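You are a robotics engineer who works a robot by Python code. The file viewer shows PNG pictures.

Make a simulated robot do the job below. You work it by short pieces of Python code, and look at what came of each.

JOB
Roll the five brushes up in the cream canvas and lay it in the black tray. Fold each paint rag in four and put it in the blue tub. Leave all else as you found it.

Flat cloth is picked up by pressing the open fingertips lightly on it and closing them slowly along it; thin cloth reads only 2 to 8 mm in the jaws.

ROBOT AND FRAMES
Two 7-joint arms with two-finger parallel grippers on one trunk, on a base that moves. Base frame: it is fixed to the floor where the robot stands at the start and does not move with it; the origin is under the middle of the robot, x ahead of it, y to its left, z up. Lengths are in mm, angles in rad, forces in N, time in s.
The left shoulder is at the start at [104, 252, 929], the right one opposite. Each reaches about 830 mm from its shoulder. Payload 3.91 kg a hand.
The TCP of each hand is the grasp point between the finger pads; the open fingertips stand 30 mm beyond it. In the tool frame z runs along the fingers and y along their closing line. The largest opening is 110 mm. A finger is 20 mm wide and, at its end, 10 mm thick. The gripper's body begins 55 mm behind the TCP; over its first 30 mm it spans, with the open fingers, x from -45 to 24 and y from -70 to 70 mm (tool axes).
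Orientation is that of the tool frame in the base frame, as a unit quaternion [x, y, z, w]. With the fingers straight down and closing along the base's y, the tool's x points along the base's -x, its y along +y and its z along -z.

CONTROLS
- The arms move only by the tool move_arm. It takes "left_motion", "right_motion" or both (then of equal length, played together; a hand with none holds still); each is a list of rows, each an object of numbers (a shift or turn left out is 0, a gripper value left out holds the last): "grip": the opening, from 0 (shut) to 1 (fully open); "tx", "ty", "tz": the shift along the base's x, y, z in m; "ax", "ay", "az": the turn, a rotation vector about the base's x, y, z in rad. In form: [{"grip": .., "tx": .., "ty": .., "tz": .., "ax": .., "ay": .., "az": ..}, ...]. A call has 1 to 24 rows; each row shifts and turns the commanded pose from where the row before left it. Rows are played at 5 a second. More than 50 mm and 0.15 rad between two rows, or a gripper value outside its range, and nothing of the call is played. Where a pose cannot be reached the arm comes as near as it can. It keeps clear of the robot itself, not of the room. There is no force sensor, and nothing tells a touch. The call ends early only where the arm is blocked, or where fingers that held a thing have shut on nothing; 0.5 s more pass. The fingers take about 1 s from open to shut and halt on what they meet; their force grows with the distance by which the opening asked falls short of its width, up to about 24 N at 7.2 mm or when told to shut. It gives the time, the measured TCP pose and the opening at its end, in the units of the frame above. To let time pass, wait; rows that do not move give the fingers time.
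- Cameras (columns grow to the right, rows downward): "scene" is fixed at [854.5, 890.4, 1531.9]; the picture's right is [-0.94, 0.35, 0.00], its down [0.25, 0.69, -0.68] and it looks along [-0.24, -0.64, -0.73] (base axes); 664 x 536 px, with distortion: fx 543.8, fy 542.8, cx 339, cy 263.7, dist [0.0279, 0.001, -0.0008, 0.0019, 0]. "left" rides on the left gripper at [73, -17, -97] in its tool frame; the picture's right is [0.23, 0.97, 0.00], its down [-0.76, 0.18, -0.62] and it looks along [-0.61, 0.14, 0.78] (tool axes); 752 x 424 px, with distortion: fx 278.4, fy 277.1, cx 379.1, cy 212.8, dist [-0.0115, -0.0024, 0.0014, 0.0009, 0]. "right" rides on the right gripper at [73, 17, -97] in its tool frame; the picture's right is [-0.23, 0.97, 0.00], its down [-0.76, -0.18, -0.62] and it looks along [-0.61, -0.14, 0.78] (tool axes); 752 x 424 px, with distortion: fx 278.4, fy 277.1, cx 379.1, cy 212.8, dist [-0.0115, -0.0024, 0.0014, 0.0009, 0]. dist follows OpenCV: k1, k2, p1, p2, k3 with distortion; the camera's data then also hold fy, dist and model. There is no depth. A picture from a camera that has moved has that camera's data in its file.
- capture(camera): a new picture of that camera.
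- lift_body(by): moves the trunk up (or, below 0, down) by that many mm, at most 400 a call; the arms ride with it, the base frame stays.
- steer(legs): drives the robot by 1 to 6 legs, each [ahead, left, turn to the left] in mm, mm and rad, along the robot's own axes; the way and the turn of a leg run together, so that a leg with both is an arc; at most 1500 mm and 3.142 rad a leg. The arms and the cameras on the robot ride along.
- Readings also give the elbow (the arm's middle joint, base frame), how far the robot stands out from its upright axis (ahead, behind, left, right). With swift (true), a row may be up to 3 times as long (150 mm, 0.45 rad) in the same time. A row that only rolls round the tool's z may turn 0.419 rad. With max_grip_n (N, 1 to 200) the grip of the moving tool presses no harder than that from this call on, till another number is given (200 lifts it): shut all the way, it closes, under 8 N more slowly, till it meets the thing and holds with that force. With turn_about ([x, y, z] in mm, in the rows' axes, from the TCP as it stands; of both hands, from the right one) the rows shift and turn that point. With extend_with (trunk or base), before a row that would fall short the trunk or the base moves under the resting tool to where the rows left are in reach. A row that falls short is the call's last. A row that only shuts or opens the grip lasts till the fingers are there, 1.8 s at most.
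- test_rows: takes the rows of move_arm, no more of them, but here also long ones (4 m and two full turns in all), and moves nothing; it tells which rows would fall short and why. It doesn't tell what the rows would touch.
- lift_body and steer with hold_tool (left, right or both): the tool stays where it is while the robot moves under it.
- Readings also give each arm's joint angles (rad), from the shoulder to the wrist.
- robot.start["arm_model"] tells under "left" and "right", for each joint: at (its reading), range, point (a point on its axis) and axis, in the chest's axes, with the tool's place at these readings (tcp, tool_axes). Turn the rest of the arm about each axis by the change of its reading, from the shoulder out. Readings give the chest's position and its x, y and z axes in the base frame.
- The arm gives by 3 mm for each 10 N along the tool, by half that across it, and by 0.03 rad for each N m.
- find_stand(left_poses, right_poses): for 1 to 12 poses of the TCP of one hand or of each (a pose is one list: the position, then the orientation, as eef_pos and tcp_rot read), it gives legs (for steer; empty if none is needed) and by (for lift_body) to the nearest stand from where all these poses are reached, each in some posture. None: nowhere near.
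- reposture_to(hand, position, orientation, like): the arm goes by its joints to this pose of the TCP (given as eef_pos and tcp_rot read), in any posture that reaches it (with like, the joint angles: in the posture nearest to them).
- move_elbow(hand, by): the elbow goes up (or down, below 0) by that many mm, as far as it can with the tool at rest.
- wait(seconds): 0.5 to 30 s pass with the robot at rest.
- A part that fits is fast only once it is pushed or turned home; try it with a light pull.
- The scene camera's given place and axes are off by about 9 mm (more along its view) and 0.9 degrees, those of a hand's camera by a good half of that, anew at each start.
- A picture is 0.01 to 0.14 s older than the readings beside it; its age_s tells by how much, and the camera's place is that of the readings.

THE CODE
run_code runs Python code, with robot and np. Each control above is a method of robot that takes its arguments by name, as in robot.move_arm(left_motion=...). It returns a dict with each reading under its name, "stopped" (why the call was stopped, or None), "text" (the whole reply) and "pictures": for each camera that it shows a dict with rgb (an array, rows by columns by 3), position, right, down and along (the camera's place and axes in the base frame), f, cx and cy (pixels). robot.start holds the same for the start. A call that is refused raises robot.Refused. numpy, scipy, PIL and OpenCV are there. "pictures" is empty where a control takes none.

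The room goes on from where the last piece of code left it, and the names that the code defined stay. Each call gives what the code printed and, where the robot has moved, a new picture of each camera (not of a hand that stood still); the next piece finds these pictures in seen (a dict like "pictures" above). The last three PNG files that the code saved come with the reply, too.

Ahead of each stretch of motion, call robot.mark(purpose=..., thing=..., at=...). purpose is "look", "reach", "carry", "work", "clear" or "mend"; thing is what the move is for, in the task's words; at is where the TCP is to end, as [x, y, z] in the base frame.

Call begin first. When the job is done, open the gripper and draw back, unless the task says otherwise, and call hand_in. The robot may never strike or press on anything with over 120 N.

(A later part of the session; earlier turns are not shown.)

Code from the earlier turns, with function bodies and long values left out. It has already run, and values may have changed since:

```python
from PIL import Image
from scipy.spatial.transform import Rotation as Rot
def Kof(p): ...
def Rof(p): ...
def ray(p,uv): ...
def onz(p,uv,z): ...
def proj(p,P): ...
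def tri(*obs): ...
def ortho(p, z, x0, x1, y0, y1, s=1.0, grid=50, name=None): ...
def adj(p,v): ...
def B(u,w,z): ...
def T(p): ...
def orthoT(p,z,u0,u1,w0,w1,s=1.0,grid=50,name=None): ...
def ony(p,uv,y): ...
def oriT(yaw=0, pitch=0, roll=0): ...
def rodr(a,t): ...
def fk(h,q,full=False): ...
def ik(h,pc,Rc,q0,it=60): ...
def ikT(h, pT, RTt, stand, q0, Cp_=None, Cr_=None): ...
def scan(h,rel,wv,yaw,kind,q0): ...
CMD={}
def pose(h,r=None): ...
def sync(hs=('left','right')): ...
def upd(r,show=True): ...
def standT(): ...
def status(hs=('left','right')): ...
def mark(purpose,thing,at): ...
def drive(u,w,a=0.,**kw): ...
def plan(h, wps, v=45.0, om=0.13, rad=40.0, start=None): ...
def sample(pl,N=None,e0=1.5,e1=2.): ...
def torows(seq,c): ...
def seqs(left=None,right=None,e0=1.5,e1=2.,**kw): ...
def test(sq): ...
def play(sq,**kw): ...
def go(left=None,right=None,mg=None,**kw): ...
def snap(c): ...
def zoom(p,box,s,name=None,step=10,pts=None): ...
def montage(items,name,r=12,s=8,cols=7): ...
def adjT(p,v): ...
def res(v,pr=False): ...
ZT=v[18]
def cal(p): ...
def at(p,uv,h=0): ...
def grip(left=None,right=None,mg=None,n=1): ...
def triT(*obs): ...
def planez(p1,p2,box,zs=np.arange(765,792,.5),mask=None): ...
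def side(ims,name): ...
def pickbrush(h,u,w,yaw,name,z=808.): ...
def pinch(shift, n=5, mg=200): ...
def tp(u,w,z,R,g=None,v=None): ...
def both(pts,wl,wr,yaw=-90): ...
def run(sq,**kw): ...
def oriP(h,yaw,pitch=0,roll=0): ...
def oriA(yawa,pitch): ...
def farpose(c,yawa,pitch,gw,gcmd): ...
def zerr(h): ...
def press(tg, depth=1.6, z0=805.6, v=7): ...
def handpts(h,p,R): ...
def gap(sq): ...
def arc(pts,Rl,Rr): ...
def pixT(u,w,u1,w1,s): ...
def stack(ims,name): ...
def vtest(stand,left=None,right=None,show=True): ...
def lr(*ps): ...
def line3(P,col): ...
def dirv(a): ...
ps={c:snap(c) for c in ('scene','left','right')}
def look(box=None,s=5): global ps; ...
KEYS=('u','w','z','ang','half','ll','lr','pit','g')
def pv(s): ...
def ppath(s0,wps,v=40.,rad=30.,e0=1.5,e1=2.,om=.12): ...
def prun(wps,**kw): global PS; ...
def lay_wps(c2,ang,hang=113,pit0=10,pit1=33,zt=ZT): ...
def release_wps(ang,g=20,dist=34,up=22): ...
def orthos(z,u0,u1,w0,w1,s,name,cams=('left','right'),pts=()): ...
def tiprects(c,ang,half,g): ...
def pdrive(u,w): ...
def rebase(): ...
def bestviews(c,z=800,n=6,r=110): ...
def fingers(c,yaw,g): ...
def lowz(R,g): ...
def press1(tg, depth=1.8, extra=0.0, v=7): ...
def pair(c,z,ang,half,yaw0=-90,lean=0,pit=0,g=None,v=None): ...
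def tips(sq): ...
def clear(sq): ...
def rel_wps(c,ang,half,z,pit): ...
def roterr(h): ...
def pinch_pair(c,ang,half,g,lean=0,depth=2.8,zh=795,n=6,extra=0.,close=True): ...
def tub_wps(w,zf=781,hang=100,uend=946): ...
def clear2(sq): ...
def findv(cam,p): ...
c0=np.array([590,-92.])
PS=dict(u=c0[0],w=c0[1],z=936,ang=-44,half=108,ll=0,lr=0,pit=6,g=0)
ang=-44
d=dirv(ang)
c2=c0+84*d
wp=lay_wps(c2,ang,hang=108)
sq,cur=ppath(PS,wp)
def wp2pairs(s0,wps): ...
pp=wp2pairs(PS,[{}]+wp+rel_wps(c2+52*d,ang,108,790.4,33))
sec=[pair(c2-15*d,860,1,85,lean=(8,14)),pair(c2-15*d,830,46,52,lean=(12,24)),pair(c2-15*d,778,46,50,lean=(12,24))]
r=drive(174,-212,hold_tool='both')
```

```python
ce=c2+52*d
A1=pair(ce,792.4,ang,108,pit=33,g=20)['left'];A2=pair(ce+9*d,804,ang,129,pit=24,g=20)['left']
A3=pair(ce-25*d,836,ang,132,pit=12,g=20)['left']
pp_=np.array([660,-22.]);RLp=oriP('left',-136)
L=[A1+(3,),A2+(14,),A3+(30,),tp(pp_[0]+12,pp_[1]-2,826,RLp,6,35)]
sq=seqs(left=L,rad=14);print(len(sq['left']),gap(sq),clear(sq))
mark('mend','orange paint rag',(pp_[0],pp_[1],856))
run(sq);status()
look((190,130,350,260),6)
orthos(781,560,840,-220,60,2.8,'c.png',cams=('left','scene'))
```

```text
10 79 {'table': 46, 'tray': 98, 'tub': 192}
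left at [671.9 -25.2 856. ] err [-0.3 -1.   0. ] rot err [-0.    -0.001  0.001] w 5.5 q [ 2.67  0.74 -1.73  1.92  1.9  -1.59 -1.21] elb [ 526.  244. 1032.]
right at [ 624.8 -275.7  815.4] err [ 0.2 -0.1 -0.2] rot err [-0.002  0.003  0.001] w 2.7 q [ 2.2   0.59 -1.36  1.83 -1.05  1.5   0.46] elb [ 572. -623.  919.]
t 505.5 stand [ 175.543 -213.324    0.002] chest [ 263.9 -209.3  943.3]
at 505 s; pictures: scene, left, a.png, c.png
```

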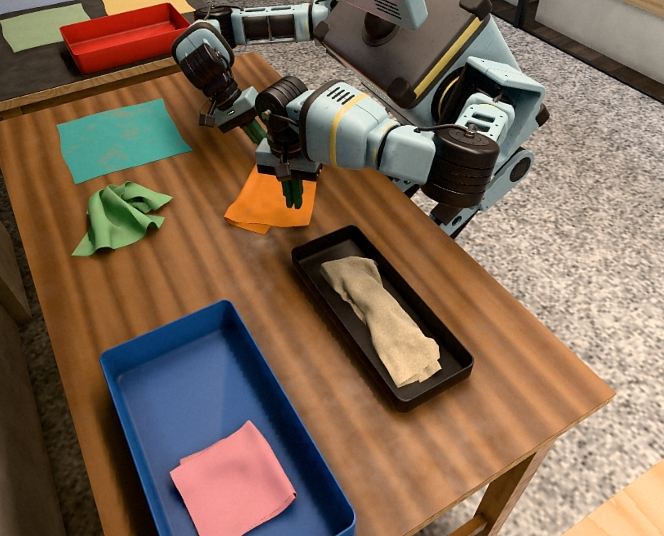

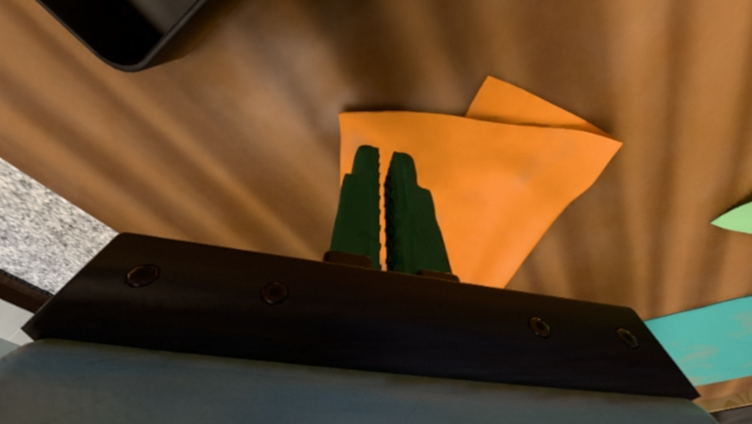

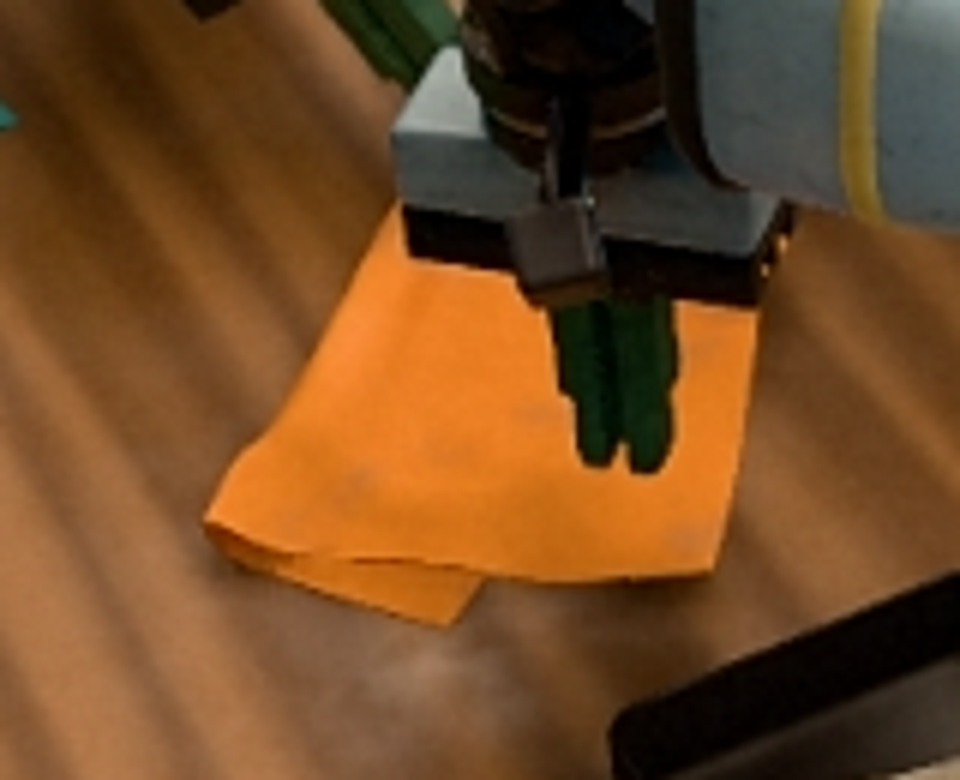

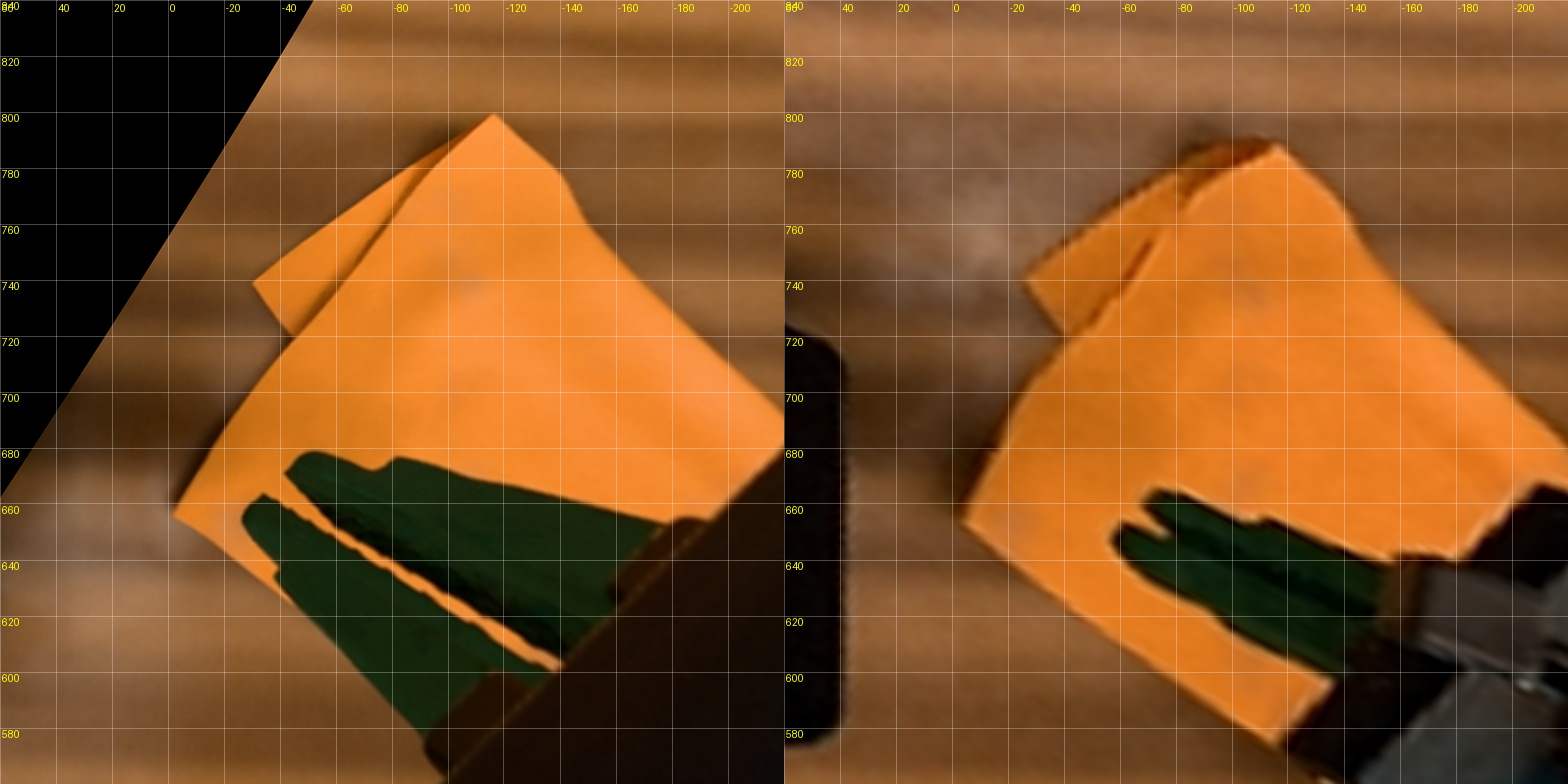

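```python
pp_=np.array([655,-19.])
mark('mend','orange paint rag',(*(pp_+56*dirv(-28)),808))
press1({'left':(pp_[0],pp_[1],RLp,4)},depth=1.3)
p0=CMD['left'][0].copy()
run(seqs(left=[(p0+np.r_[56*dirv(-28),0.2],None,None,9)]))
status(('left',))
look((190,130,350,260),6)
orthos(781,560,840,-220,60,2.8,'c.png',cams=('left','scene'))
```

```text
give {'left': 2.1} z {'left': 808.4}
left at [704.1 -45.8 808. ] err [-0.6 -0.3  1.5] rot err [-0.001  0.001  0.001] w 3.4 q [ 2.56  0.65 -1.76  1.82  1.81 -1.52 -1.23] elb [ 552.  220. 1009.]
t 509.1 stand [ 175.543 -213.324    0.002] chest [ 263.9 -209.3  942.9]
at 509 s; pictures: scene, left, a.png, c.png
```

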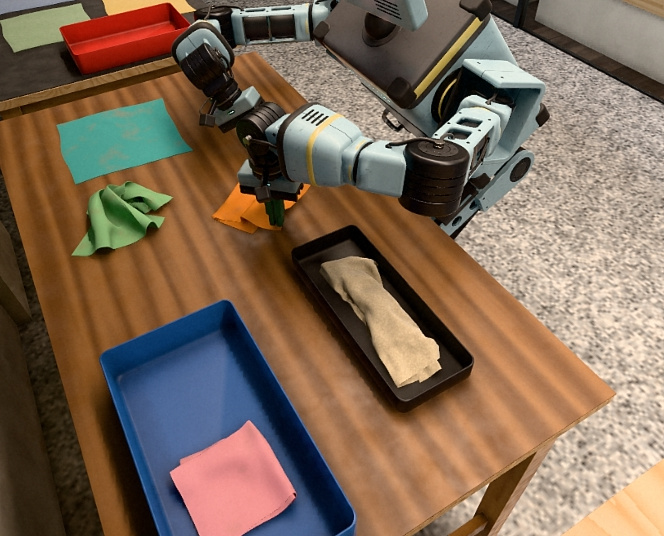

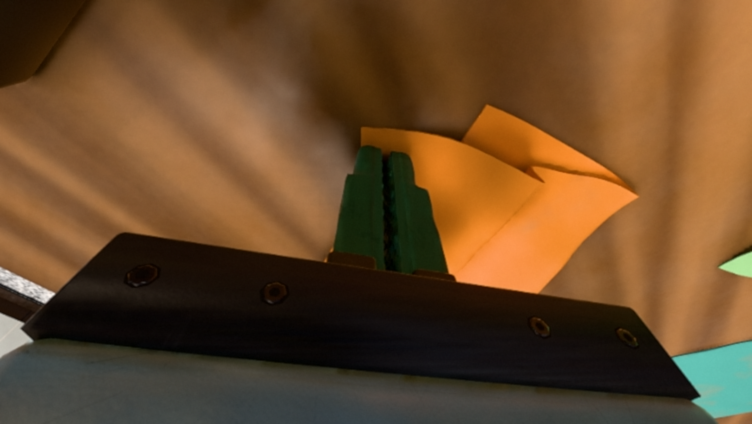

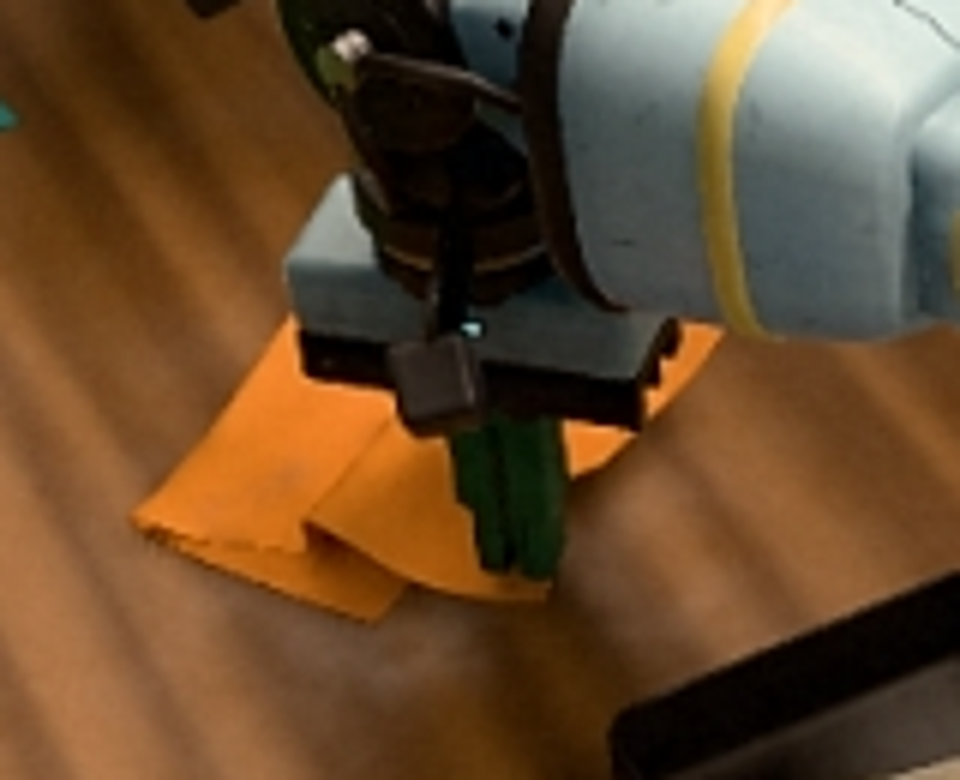

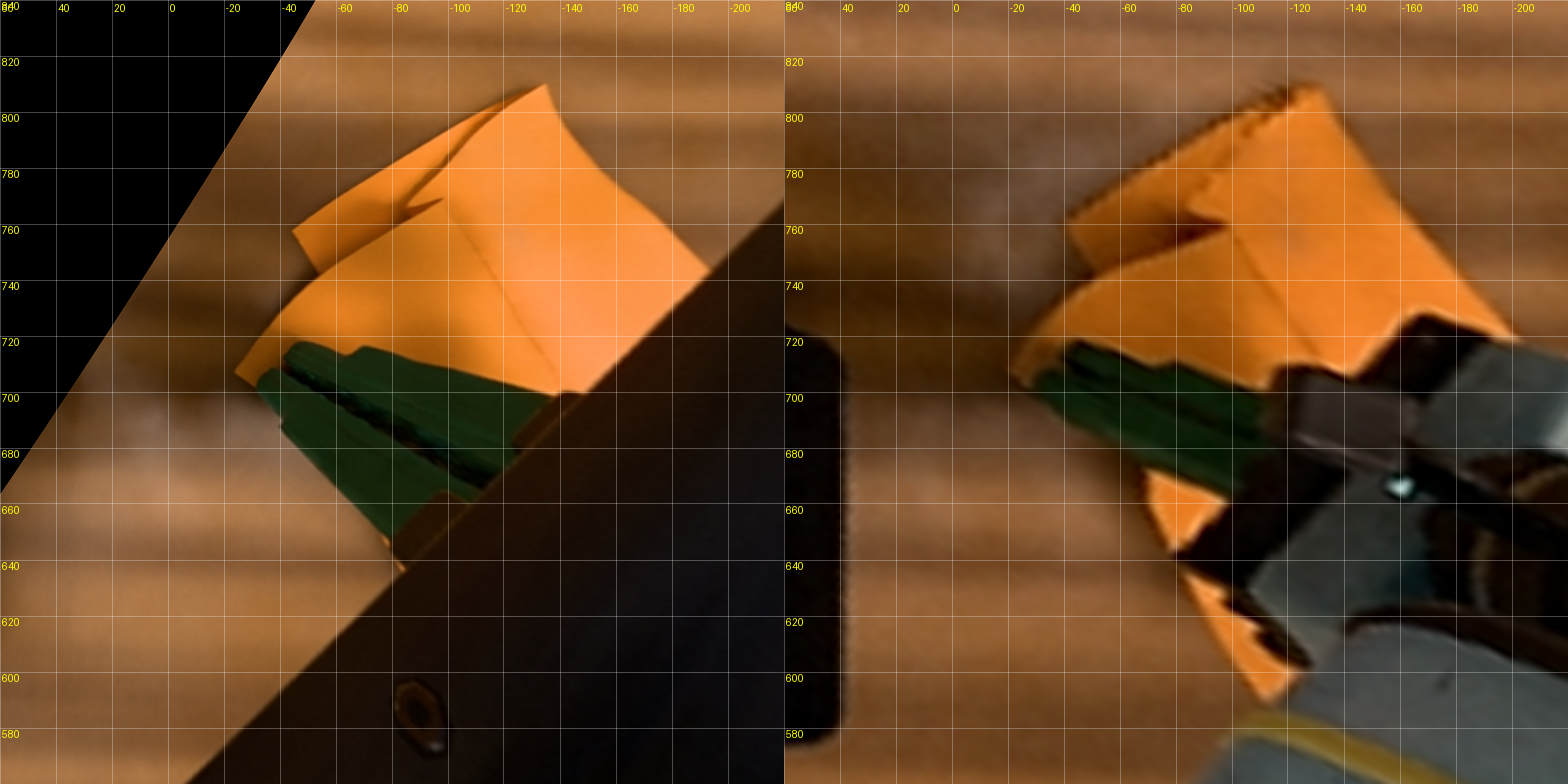

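```python
mark('mend','orange paint rag',(660,-22,808))
p1=CMD['left'][0].copy()
run(seqs(left=[(p1+np.r_[-54*dirv(-28),0.],None,None,12)]))
p2=CMD['left'][0].copy()
run(seqs(left=[(p2+[0,0,7],None,None,8),(p2+np.r_[10*dirv(-36),14],None,31,10)],rad=4))
status(('left',))
look((190,130,350,260),6)
orthos(780,600,840,-180,40,3.5,'c.png',cams=('left','scene'))
```

```text
left at [664.9 -26.5 820.2] err [-0.2 -0.5 -0.3] rot err [-0.001  0.001  0.003] w 30.7 q [ 2.63  0.75 -1.77  1.98  1.84 -1.52 -1.17] elb [ 528.  248. 1019.]
t 512.1 stand [ 175.543 -213.324    0.002] chest [ 264.  -209.3  943.1]
at 512 s; pictures: scene, left, a.png, c.png
```

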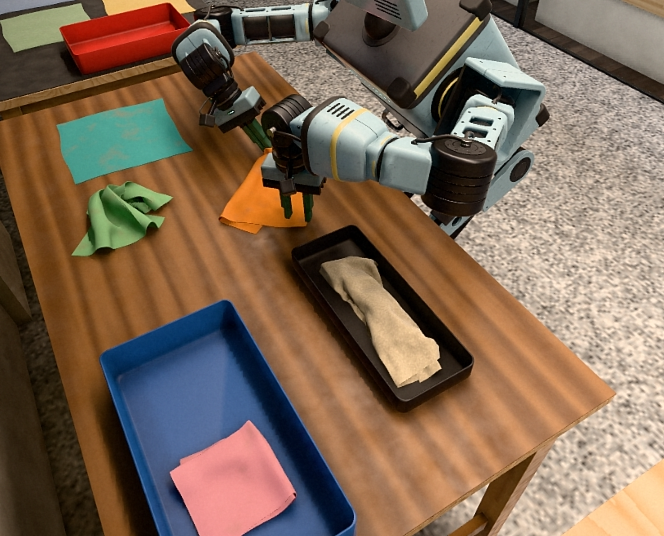

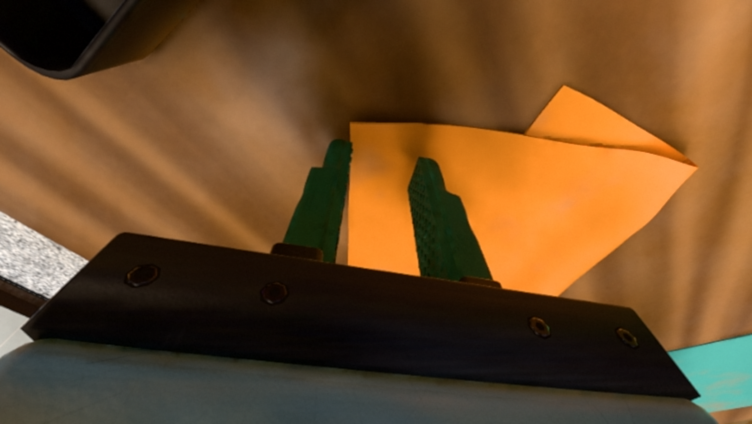

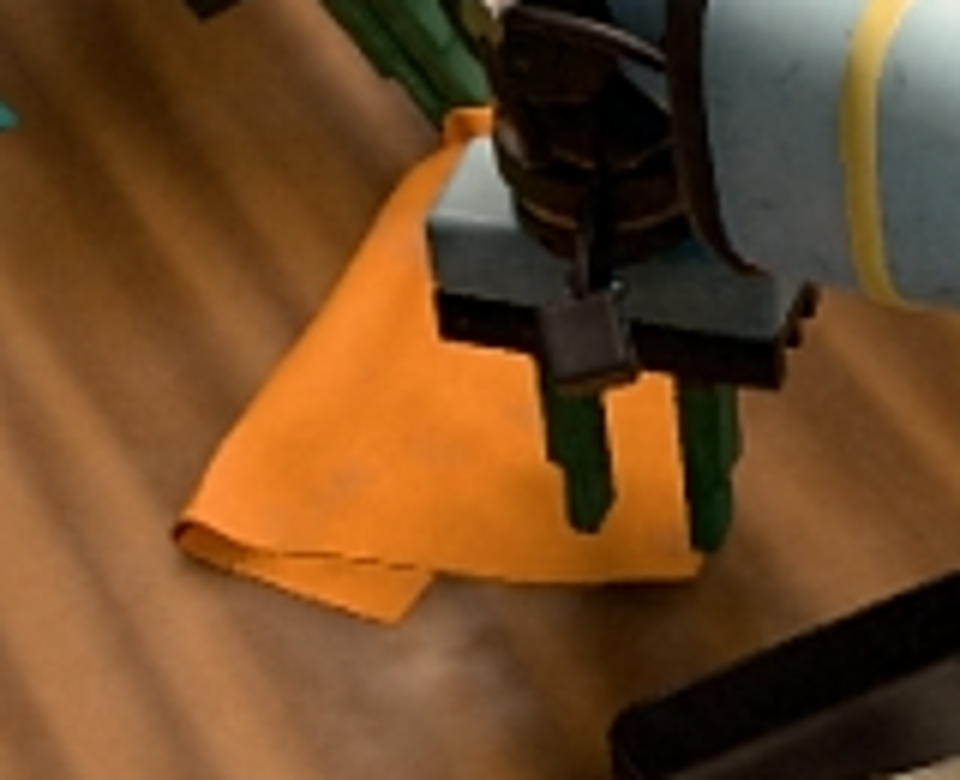

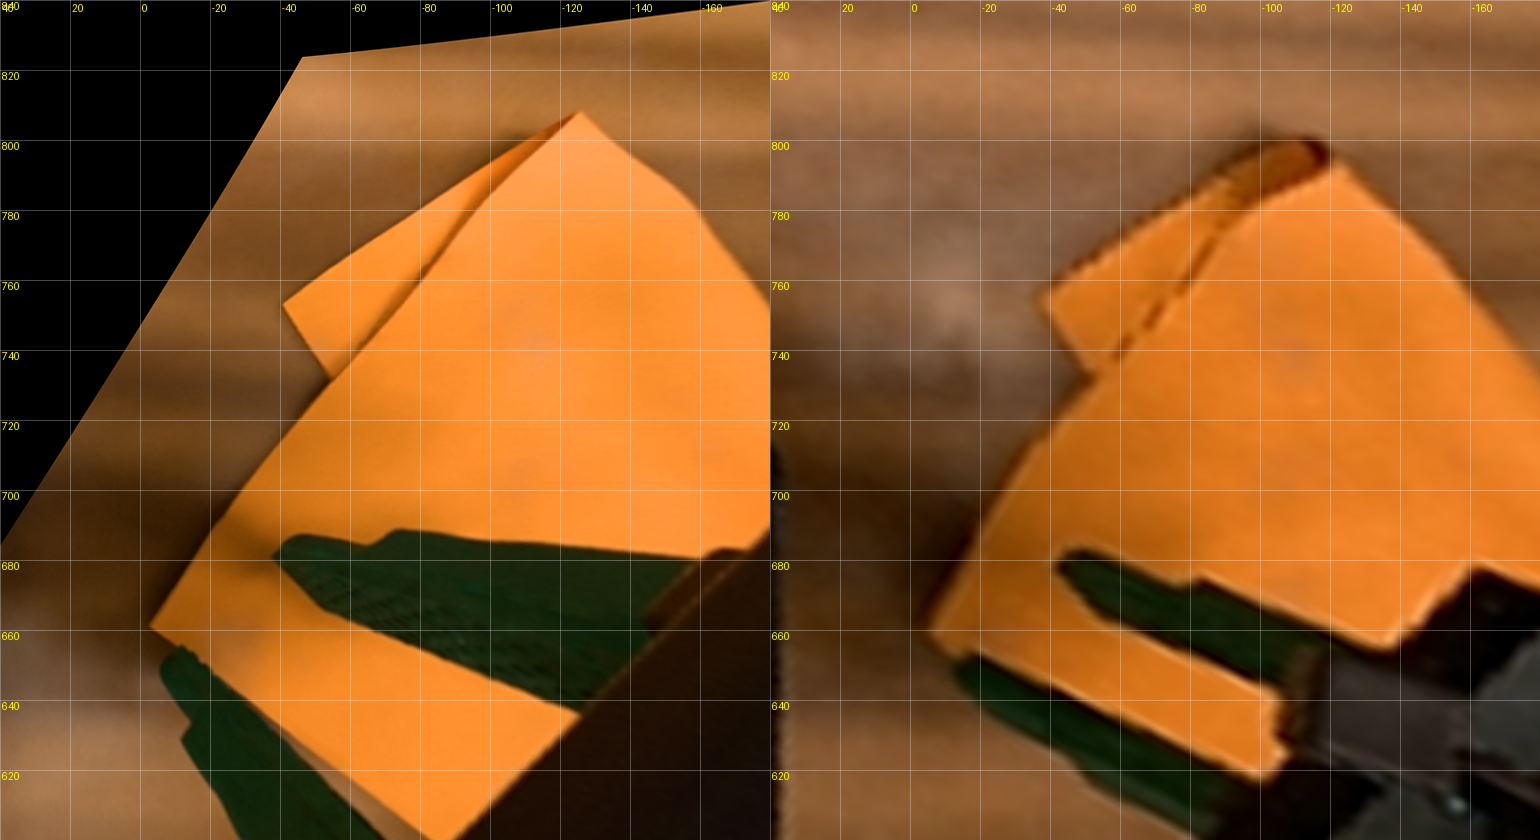

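```python
def oriA(h,ang,pit=0,lean=0):
    return Rot.from_rotvec([0,0,np.radians(ang)]).as_matrix()@Rot.from_rotvec([0,np.radians(pit),0]).as_matrix()@oriP(h,-90,0,-(1 if h=='left' else -1)*lean)
path1=[tp(700,-45,835,oriA('left',-40,-14),0,25),tp(770,-100,890,oriA('left',-50,-5),0,32),tp(815,-165,885,oriA('left',-58,8),0,28),tp(838,-203,850,oriA('left',-59,18),0,22)]
path2=[tp(826,-183,868,oriA('left',-59,5),0,22),tp(795,-131,865,oriA('left',-59,-10),0,25),tp(772,-93,830,oriA('left',-59,-20),0,22),tp(762,-77,795,oriA('left',-59,-25),0,15)]
print(test({'left':[[w[0],w[1],30.] for w in [tp(673.5,-25,778,oriA('left',-37))]+path1+path2]}))
```

```text
left hand would fall short: row 5, 6 (row 5: the arm would meet the robot's body; short by 50.0 mm and 0.14 rad; another posture of the arm reaches the last pose; with extend_with the robot looks for a place from which the rows are in reach)
at 512 s; pictures: scene
```

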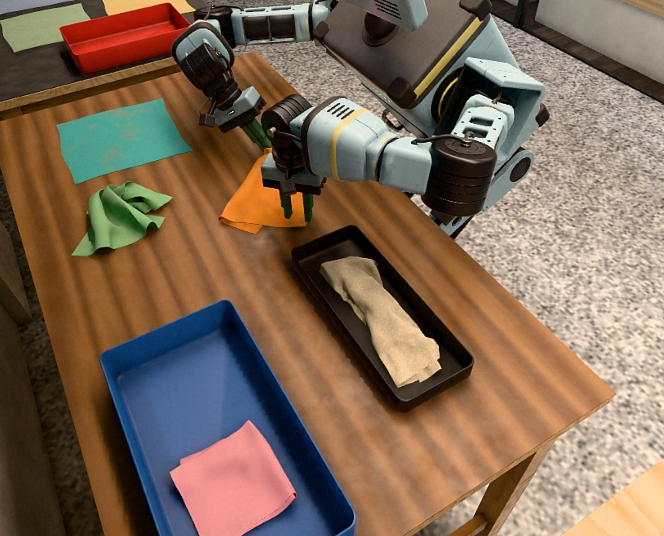

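```python
for pt in (5,0,-5,-10):
    path1=[tp(700,-45,835,oriA('left',-40,-14),0,25),tp(770,-100,890,oriA('left',-50,-12),0,32),tp(815,-165,885,oriA('left',-58,pt-4),0,28),tp(838,-203,850,oriA('left',-59,pt),0,22)]
    path2=[tp(826,-183,868,oriA('left',-59,pt-4),0,22),tp(795,-131,865,oriA('left',-59,-14),0,25),tp(772,-93,830,oriA('left',-59,-20),0,22),tp(762,-77,795,oriA('left',-59,-25),0,15)]
    print(pt,test({'left':[[w[0],w[1],30.] for w in [tp(673.5,-25,778,oriA('left',-37))]+path1+path2]})[:200])
```

```text
5 left hand would fall short: row 5 (row 5: the arm would meet the robot's body; short by 14.0 mm and 0.017 rad; another posture of the arm reaches the last pose; with extend_with the robot looks for a 
0 every row is in reach
-5 every row is in reach
-10 every row is in reach
at 512 s; pictures: scene
```

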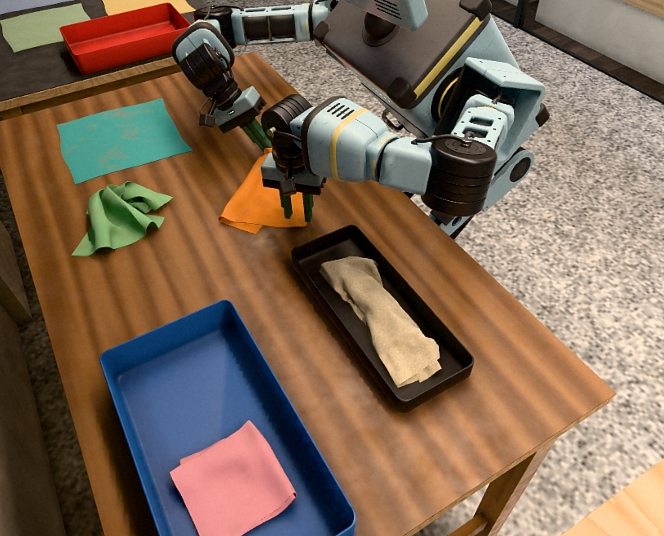

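```python
pt=-4
path1=[tp(700,-45,835,oriA('left',-40,-14),0,25),tp(770,-100,890,oriA('left',-50,-12),0,32),tp(815,-165,885,oriA('left',-58,pt-4),0,28),tp(838,-203,850,oriA('left',-59,pt),0,22)]
mark('mend','orange paint rag',(674,-25,808))
press1({'left':(674.3,-25.8,oriA('left',-37),32)},depth=2.4,extra=-.5)
pinch({'left':(0,0,0)},n=5);status(('left',))
look();zoom(ps['left'],(230,60,530,280),3,'b.png',step=0)
```

```text
give {'left': 2.7} z {'left': 808.3}
left at [674.7 -26.8 808.3] err [ 0.2 -0.8  2.4] rot err [-0.002 -0.006  0.   ] w 0.0 q [ 2.6   0.74 -1.78  1.96  1.81 -1.5  -1.03] elb [ 532.  245. 1013.]
t 515.7 stand [ 175.543 -213.324    0.002] chest [ 264.  -209.3  943.1]
at 516 s; pictures: scene, left, b.png
```

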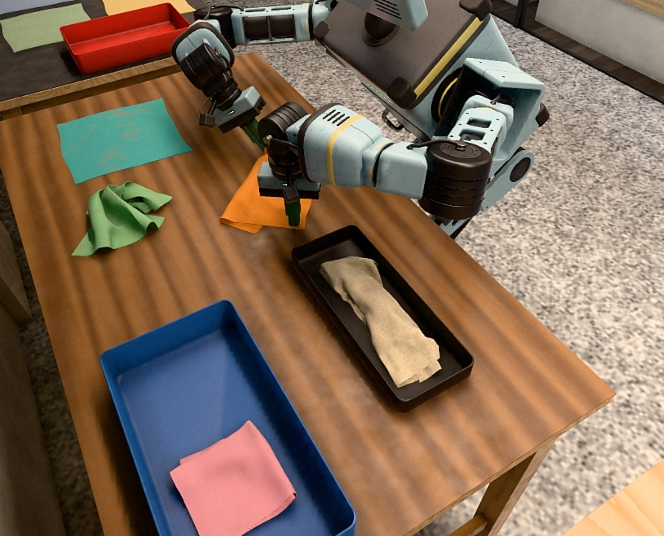

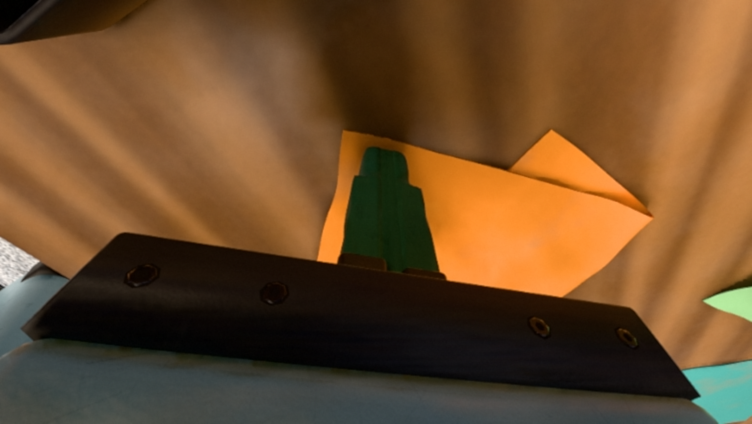

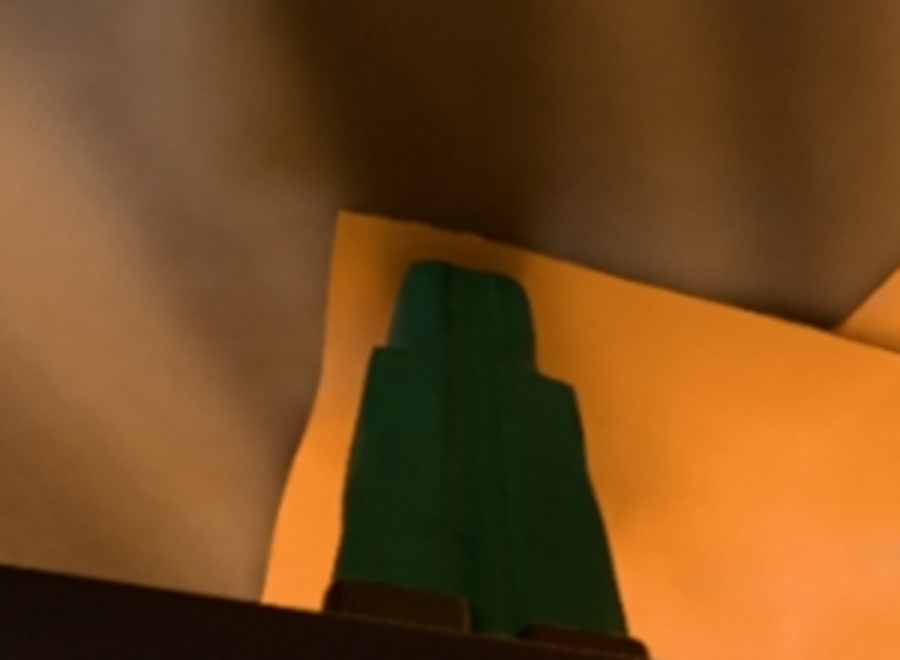

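```python
p=ps['left']
A_=at(p,(343,130),2)[:2];B_=at(p,(551,129),2)[:2];E_=at(p,(450,154),2)[:2];print(A_,B_,E_,at(p,(652,216),10))
sd=(E_-A_)/np.linalg.norm(E_-A_);a_s=np.degrees(np.arctan2(sd[1],sd[0]));print(a_s)
cP=A_+38*sd+10*dirv(a_s-90);print(cP)
orthos(780,600,840,-180,40,3.5,'c.png',cams=('left',),pts=fingers(cP,a_s-90,52))
```

```text
[665.7  -2.7] [752.9 -40.5] [707.2 -34.2] [ 797.6 -109.5  787.4]
-37.199812115818304
[689.922 -33.64 ]
at 516 s; pictures: c.png
```

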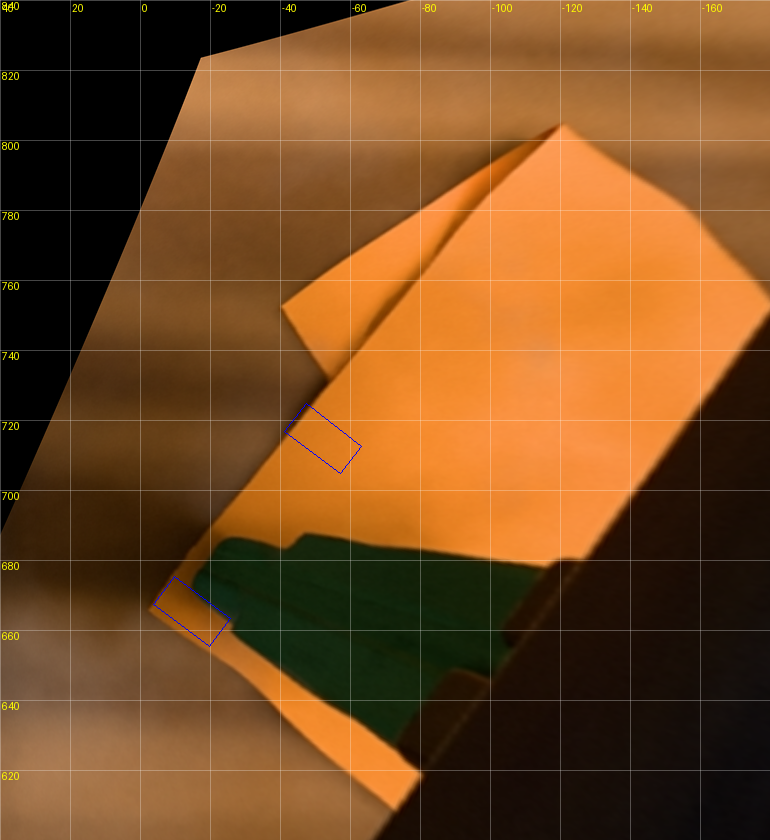

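```python
cP=A_+34.5*sd+9.5*dirv(a_s-90);Rp=oriA('left',-37)
mark('mend','orange paint rag',(cP[0],cP[1],808))
p2=CMD['left'][0].copy()
run(seqs(left=[(p2+[0,0,9],None,3,8),tp(cP[0],cP[1],789,Rp,50,10)],rad=4))
press1({'left':(cP[0],cP[1],Rp,50)},depth=2.6,extra=-.5)
pinch({'left':(0,0,0)},n=6);status(('left',))
look();zoom(ps['left'],(230,60,530,280),3,'b.png',step=0)
```

```text
give {'left': 2.7} z {'left': 808.4}
left at [687.5 -32.  808.2] err [-0.2 -0.7  2.2] rot err [-0.005 -0.003  0.003] w 2.7 q [ 2.6   0.71 -1.79  1.9   1.82 -1.5  -1.06] elb [ 539.  237. 1014.]
t 520.9 stand [ 175.543 -213.324    0.002] chest [ 264.3 -209.3  942. ]
at 521 s; pictures: scene, left, b.png
```

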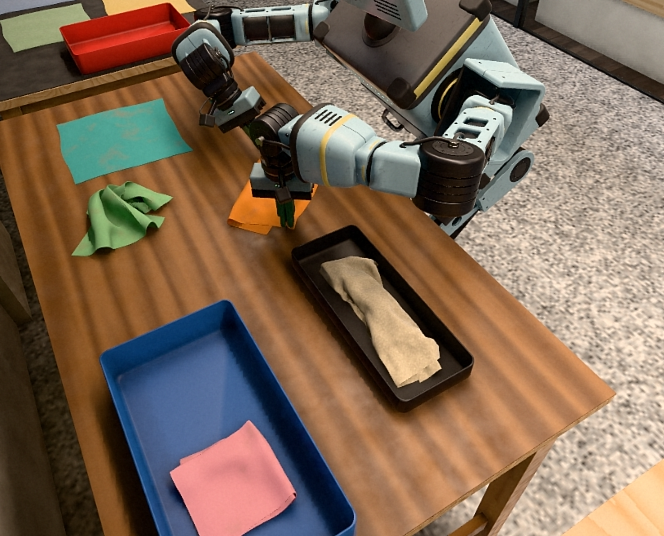

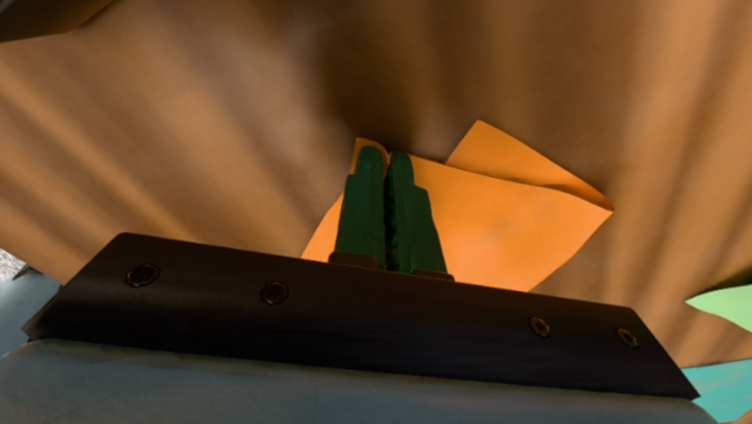

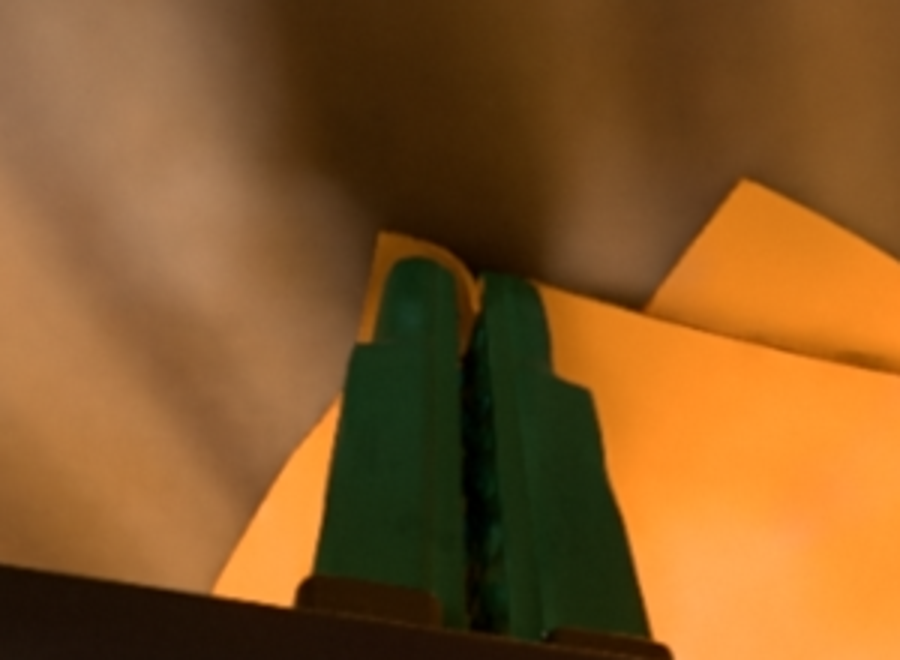

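```python
p=ps['left']
B_=at(p,(478,120),2)[:2];K_=at(p,(613,210),10)[:2];E2=at(p,(560,170),2)[:2]
tipL=pose('left')[0]+30*pose('left')[1][:,2];tipR=pose('right')[0]+30*pose('right')[1][:,2]
sb=(E2-B_)/np.linalg.norm(E2-B_);a_b=np.degrees(np.arctan2(sb[1],sb[0]))
print(B_,K_,a_b,np.linalg.norm(K_-B_),np.linalg.norm(K_-tipL[:2]),tipL,tipR,at(p,(357,137),2))
```

```text
[736.  -27.8] [ 790.6 -101. ] -52.106310577606536 91.32031537396267 124.20889696596501 [687.336 -31.976 778.2  ] [ 612.609 -264.398  790.381] [683.  -13.3 779.4]
at 521 s; pictures: none, as the robot has not moved
```

```python
def S_e(s): return B_+s*dirv(-52)+10*dirv(-142)
path1=[tp(712,-50,828,oriA('left',-40,-12),0,22),tp(*S_e(85),885,oriA('left',-48,-10),0,30),tp(*S_e(140),880,oriA('left',-52,-4),0,26),tp(*S_e(180),838,oriA('left',-52,0),0,20)]
sq=seqs(left=path1,rad=30);print(len(sq['left']),gap(sq),max(np.linalg.norm(a[0]+30*a[1][:,2]-tipR) for a in sq['left']))
mark('mend','orange paint rag',(*S_e(180),868))
run(sq);status(('left',))
look((170,130,330,260),6)
```

```text
13 90 250.37894192696052
left at [ 838.8 -176.4  867.5] err [-0.3 -0.4 -0.5] rot err [-0.001 -0.    -0.001] w 2.7 q [ 2.54  0.   -1.72  0.78  1.87 -1.68 -1.71] elb [ 601.   13. 1018.]
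t 524.3 stand [ 175.543 -213.324    0.002] chest [ 264.4 -209.2  942.4]
at 524 s; pictures: scene, left, a.png
```

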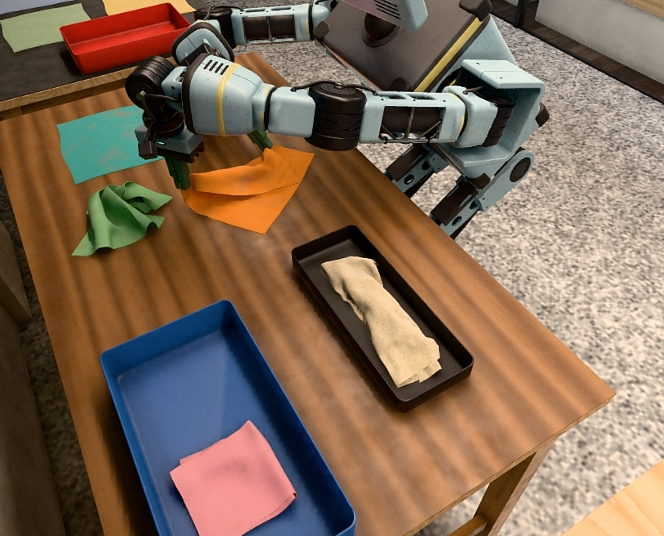

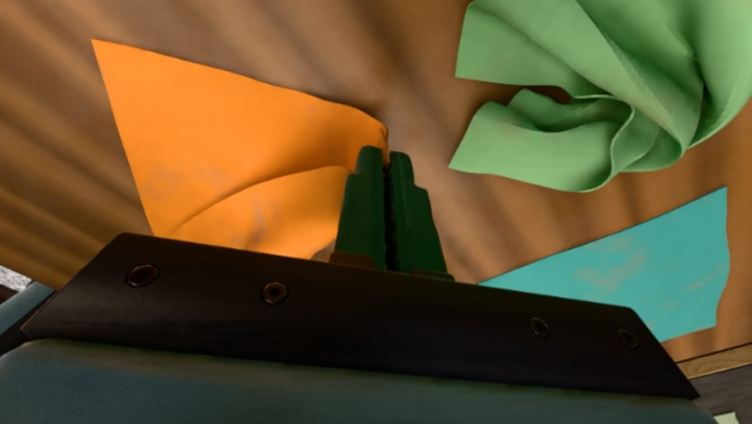

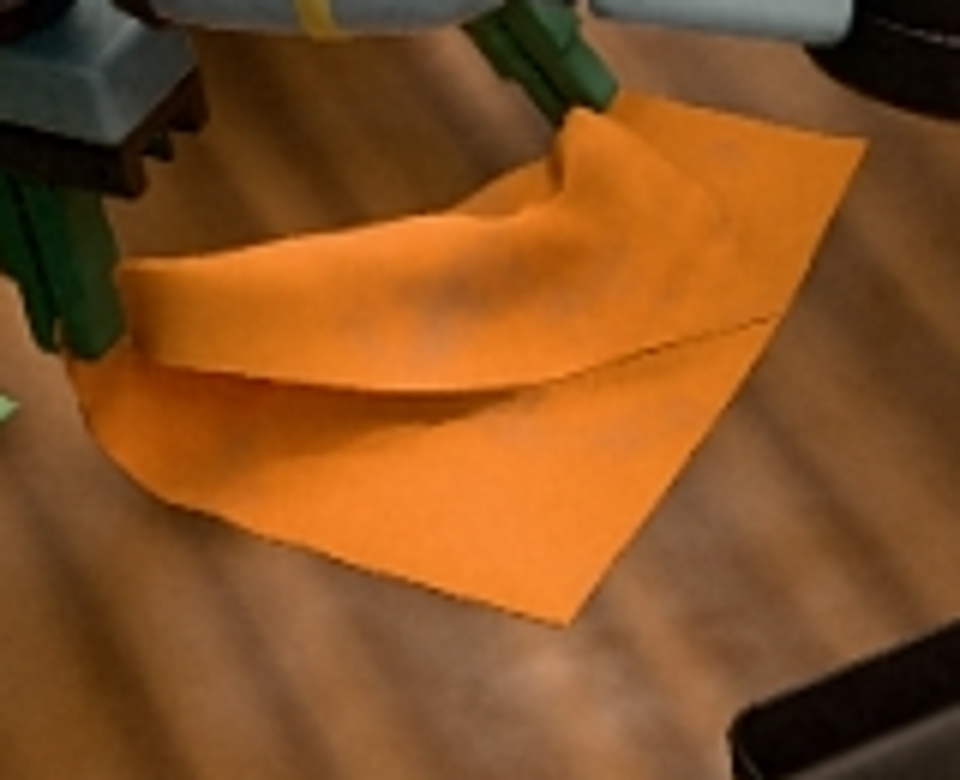

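```python
p=ps['left']
print(at(p,(450,167),3),at(p,(455,77),3),at(p,(92,39),2),at(p,(300,89),2))
cE=B_+211*dirv(-52)+13*dirv(-142)
orthos(780,600,940,-300,20,2.5,'c.png',cams=('left','scene'),pts=fingers(cE,-30-90,22)+fingers(B_+135*dirv(-52)+9*dirv(-142),-142,50))
sq=seqs(left=[tp(cE[0]-6,cE[1]+9,812,oriA('left',-38,0),0,16),tp(*cE,792,oriA('left',-30,0),0,12)],rad=12);print(gap(sq),test(sq),np.linalg.norm(cE-tipR[:2]))
```

```text
[ 857.6 -233.7  780.4] [ 891.  -181.8  780.4] [742.  -34.  779.4] [ 812.9 -127.9  779.4]
66 every row is in reach 250.91522238013826
at 524 s; pictures: scene, c.png
```

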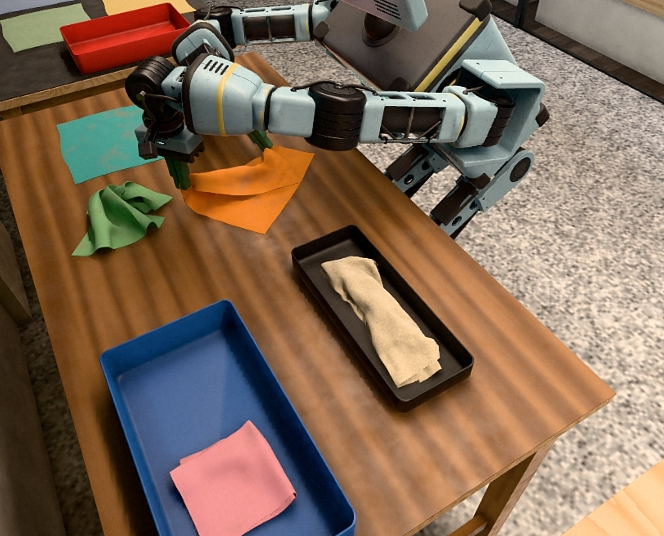

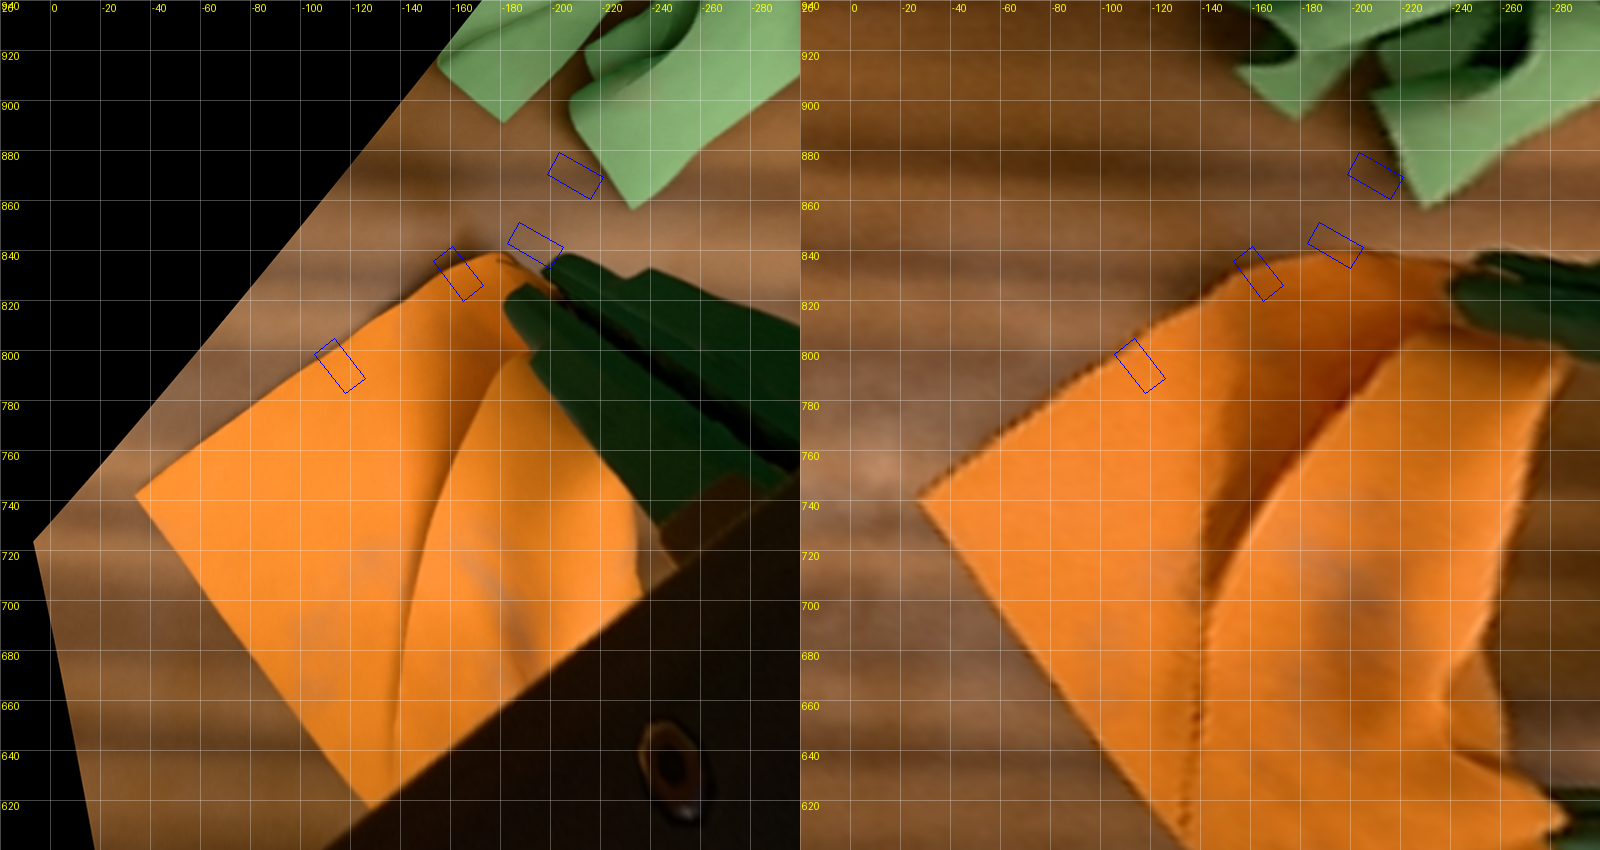

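```python
cE=B_+208*dirv(-52)+10*dirv(-142)
B2=np.array([741.5,-31.5]);cM=B2+135*dirv(-53)+9*dirv(-143)
mark('mend','orange paint rag',(*cE,824))
run(seqs(left=[tp(cE[0]-3,cE[1]+5,814,oriA('left',-40,0),0,16),tp(*cE,794,oriA('left',-32,0),0,12)],rad=12))
nL=dirv(58)
run(seqs(left=[tp(*cE,795,oriA('left',-32,0),20,1),tp(*(cE+20*nL),812,oriA('left',-34,0),22,14),tp(*(cM+18*dirv(37)),832,oriA('left',-53,0),50,25)],rad=14))
status(('left',))
look((170,130,330,260),6)
orthos(780,680,920,-260,-20,3.3,'c.png',cams=('left','scene'),pts=fingers(cM,-143,50))
```

```text
left at [ 830.3 -134.5  861.9] err [ 0.2 -0.3 -0.1] rot err [ 0.    -0.004 -0.002] w 50.5 q [ 2.55  0.16 -1.71  0.99  1.85 -1.66 -1.68] elb [ 601.   67. 1020.]
t 528.6 stand [ 175.543 -213.324    0.002] chest [ 264.1 -209.1  942.7]
at 529 s; pictures: scene, left, a.png, c.png
```

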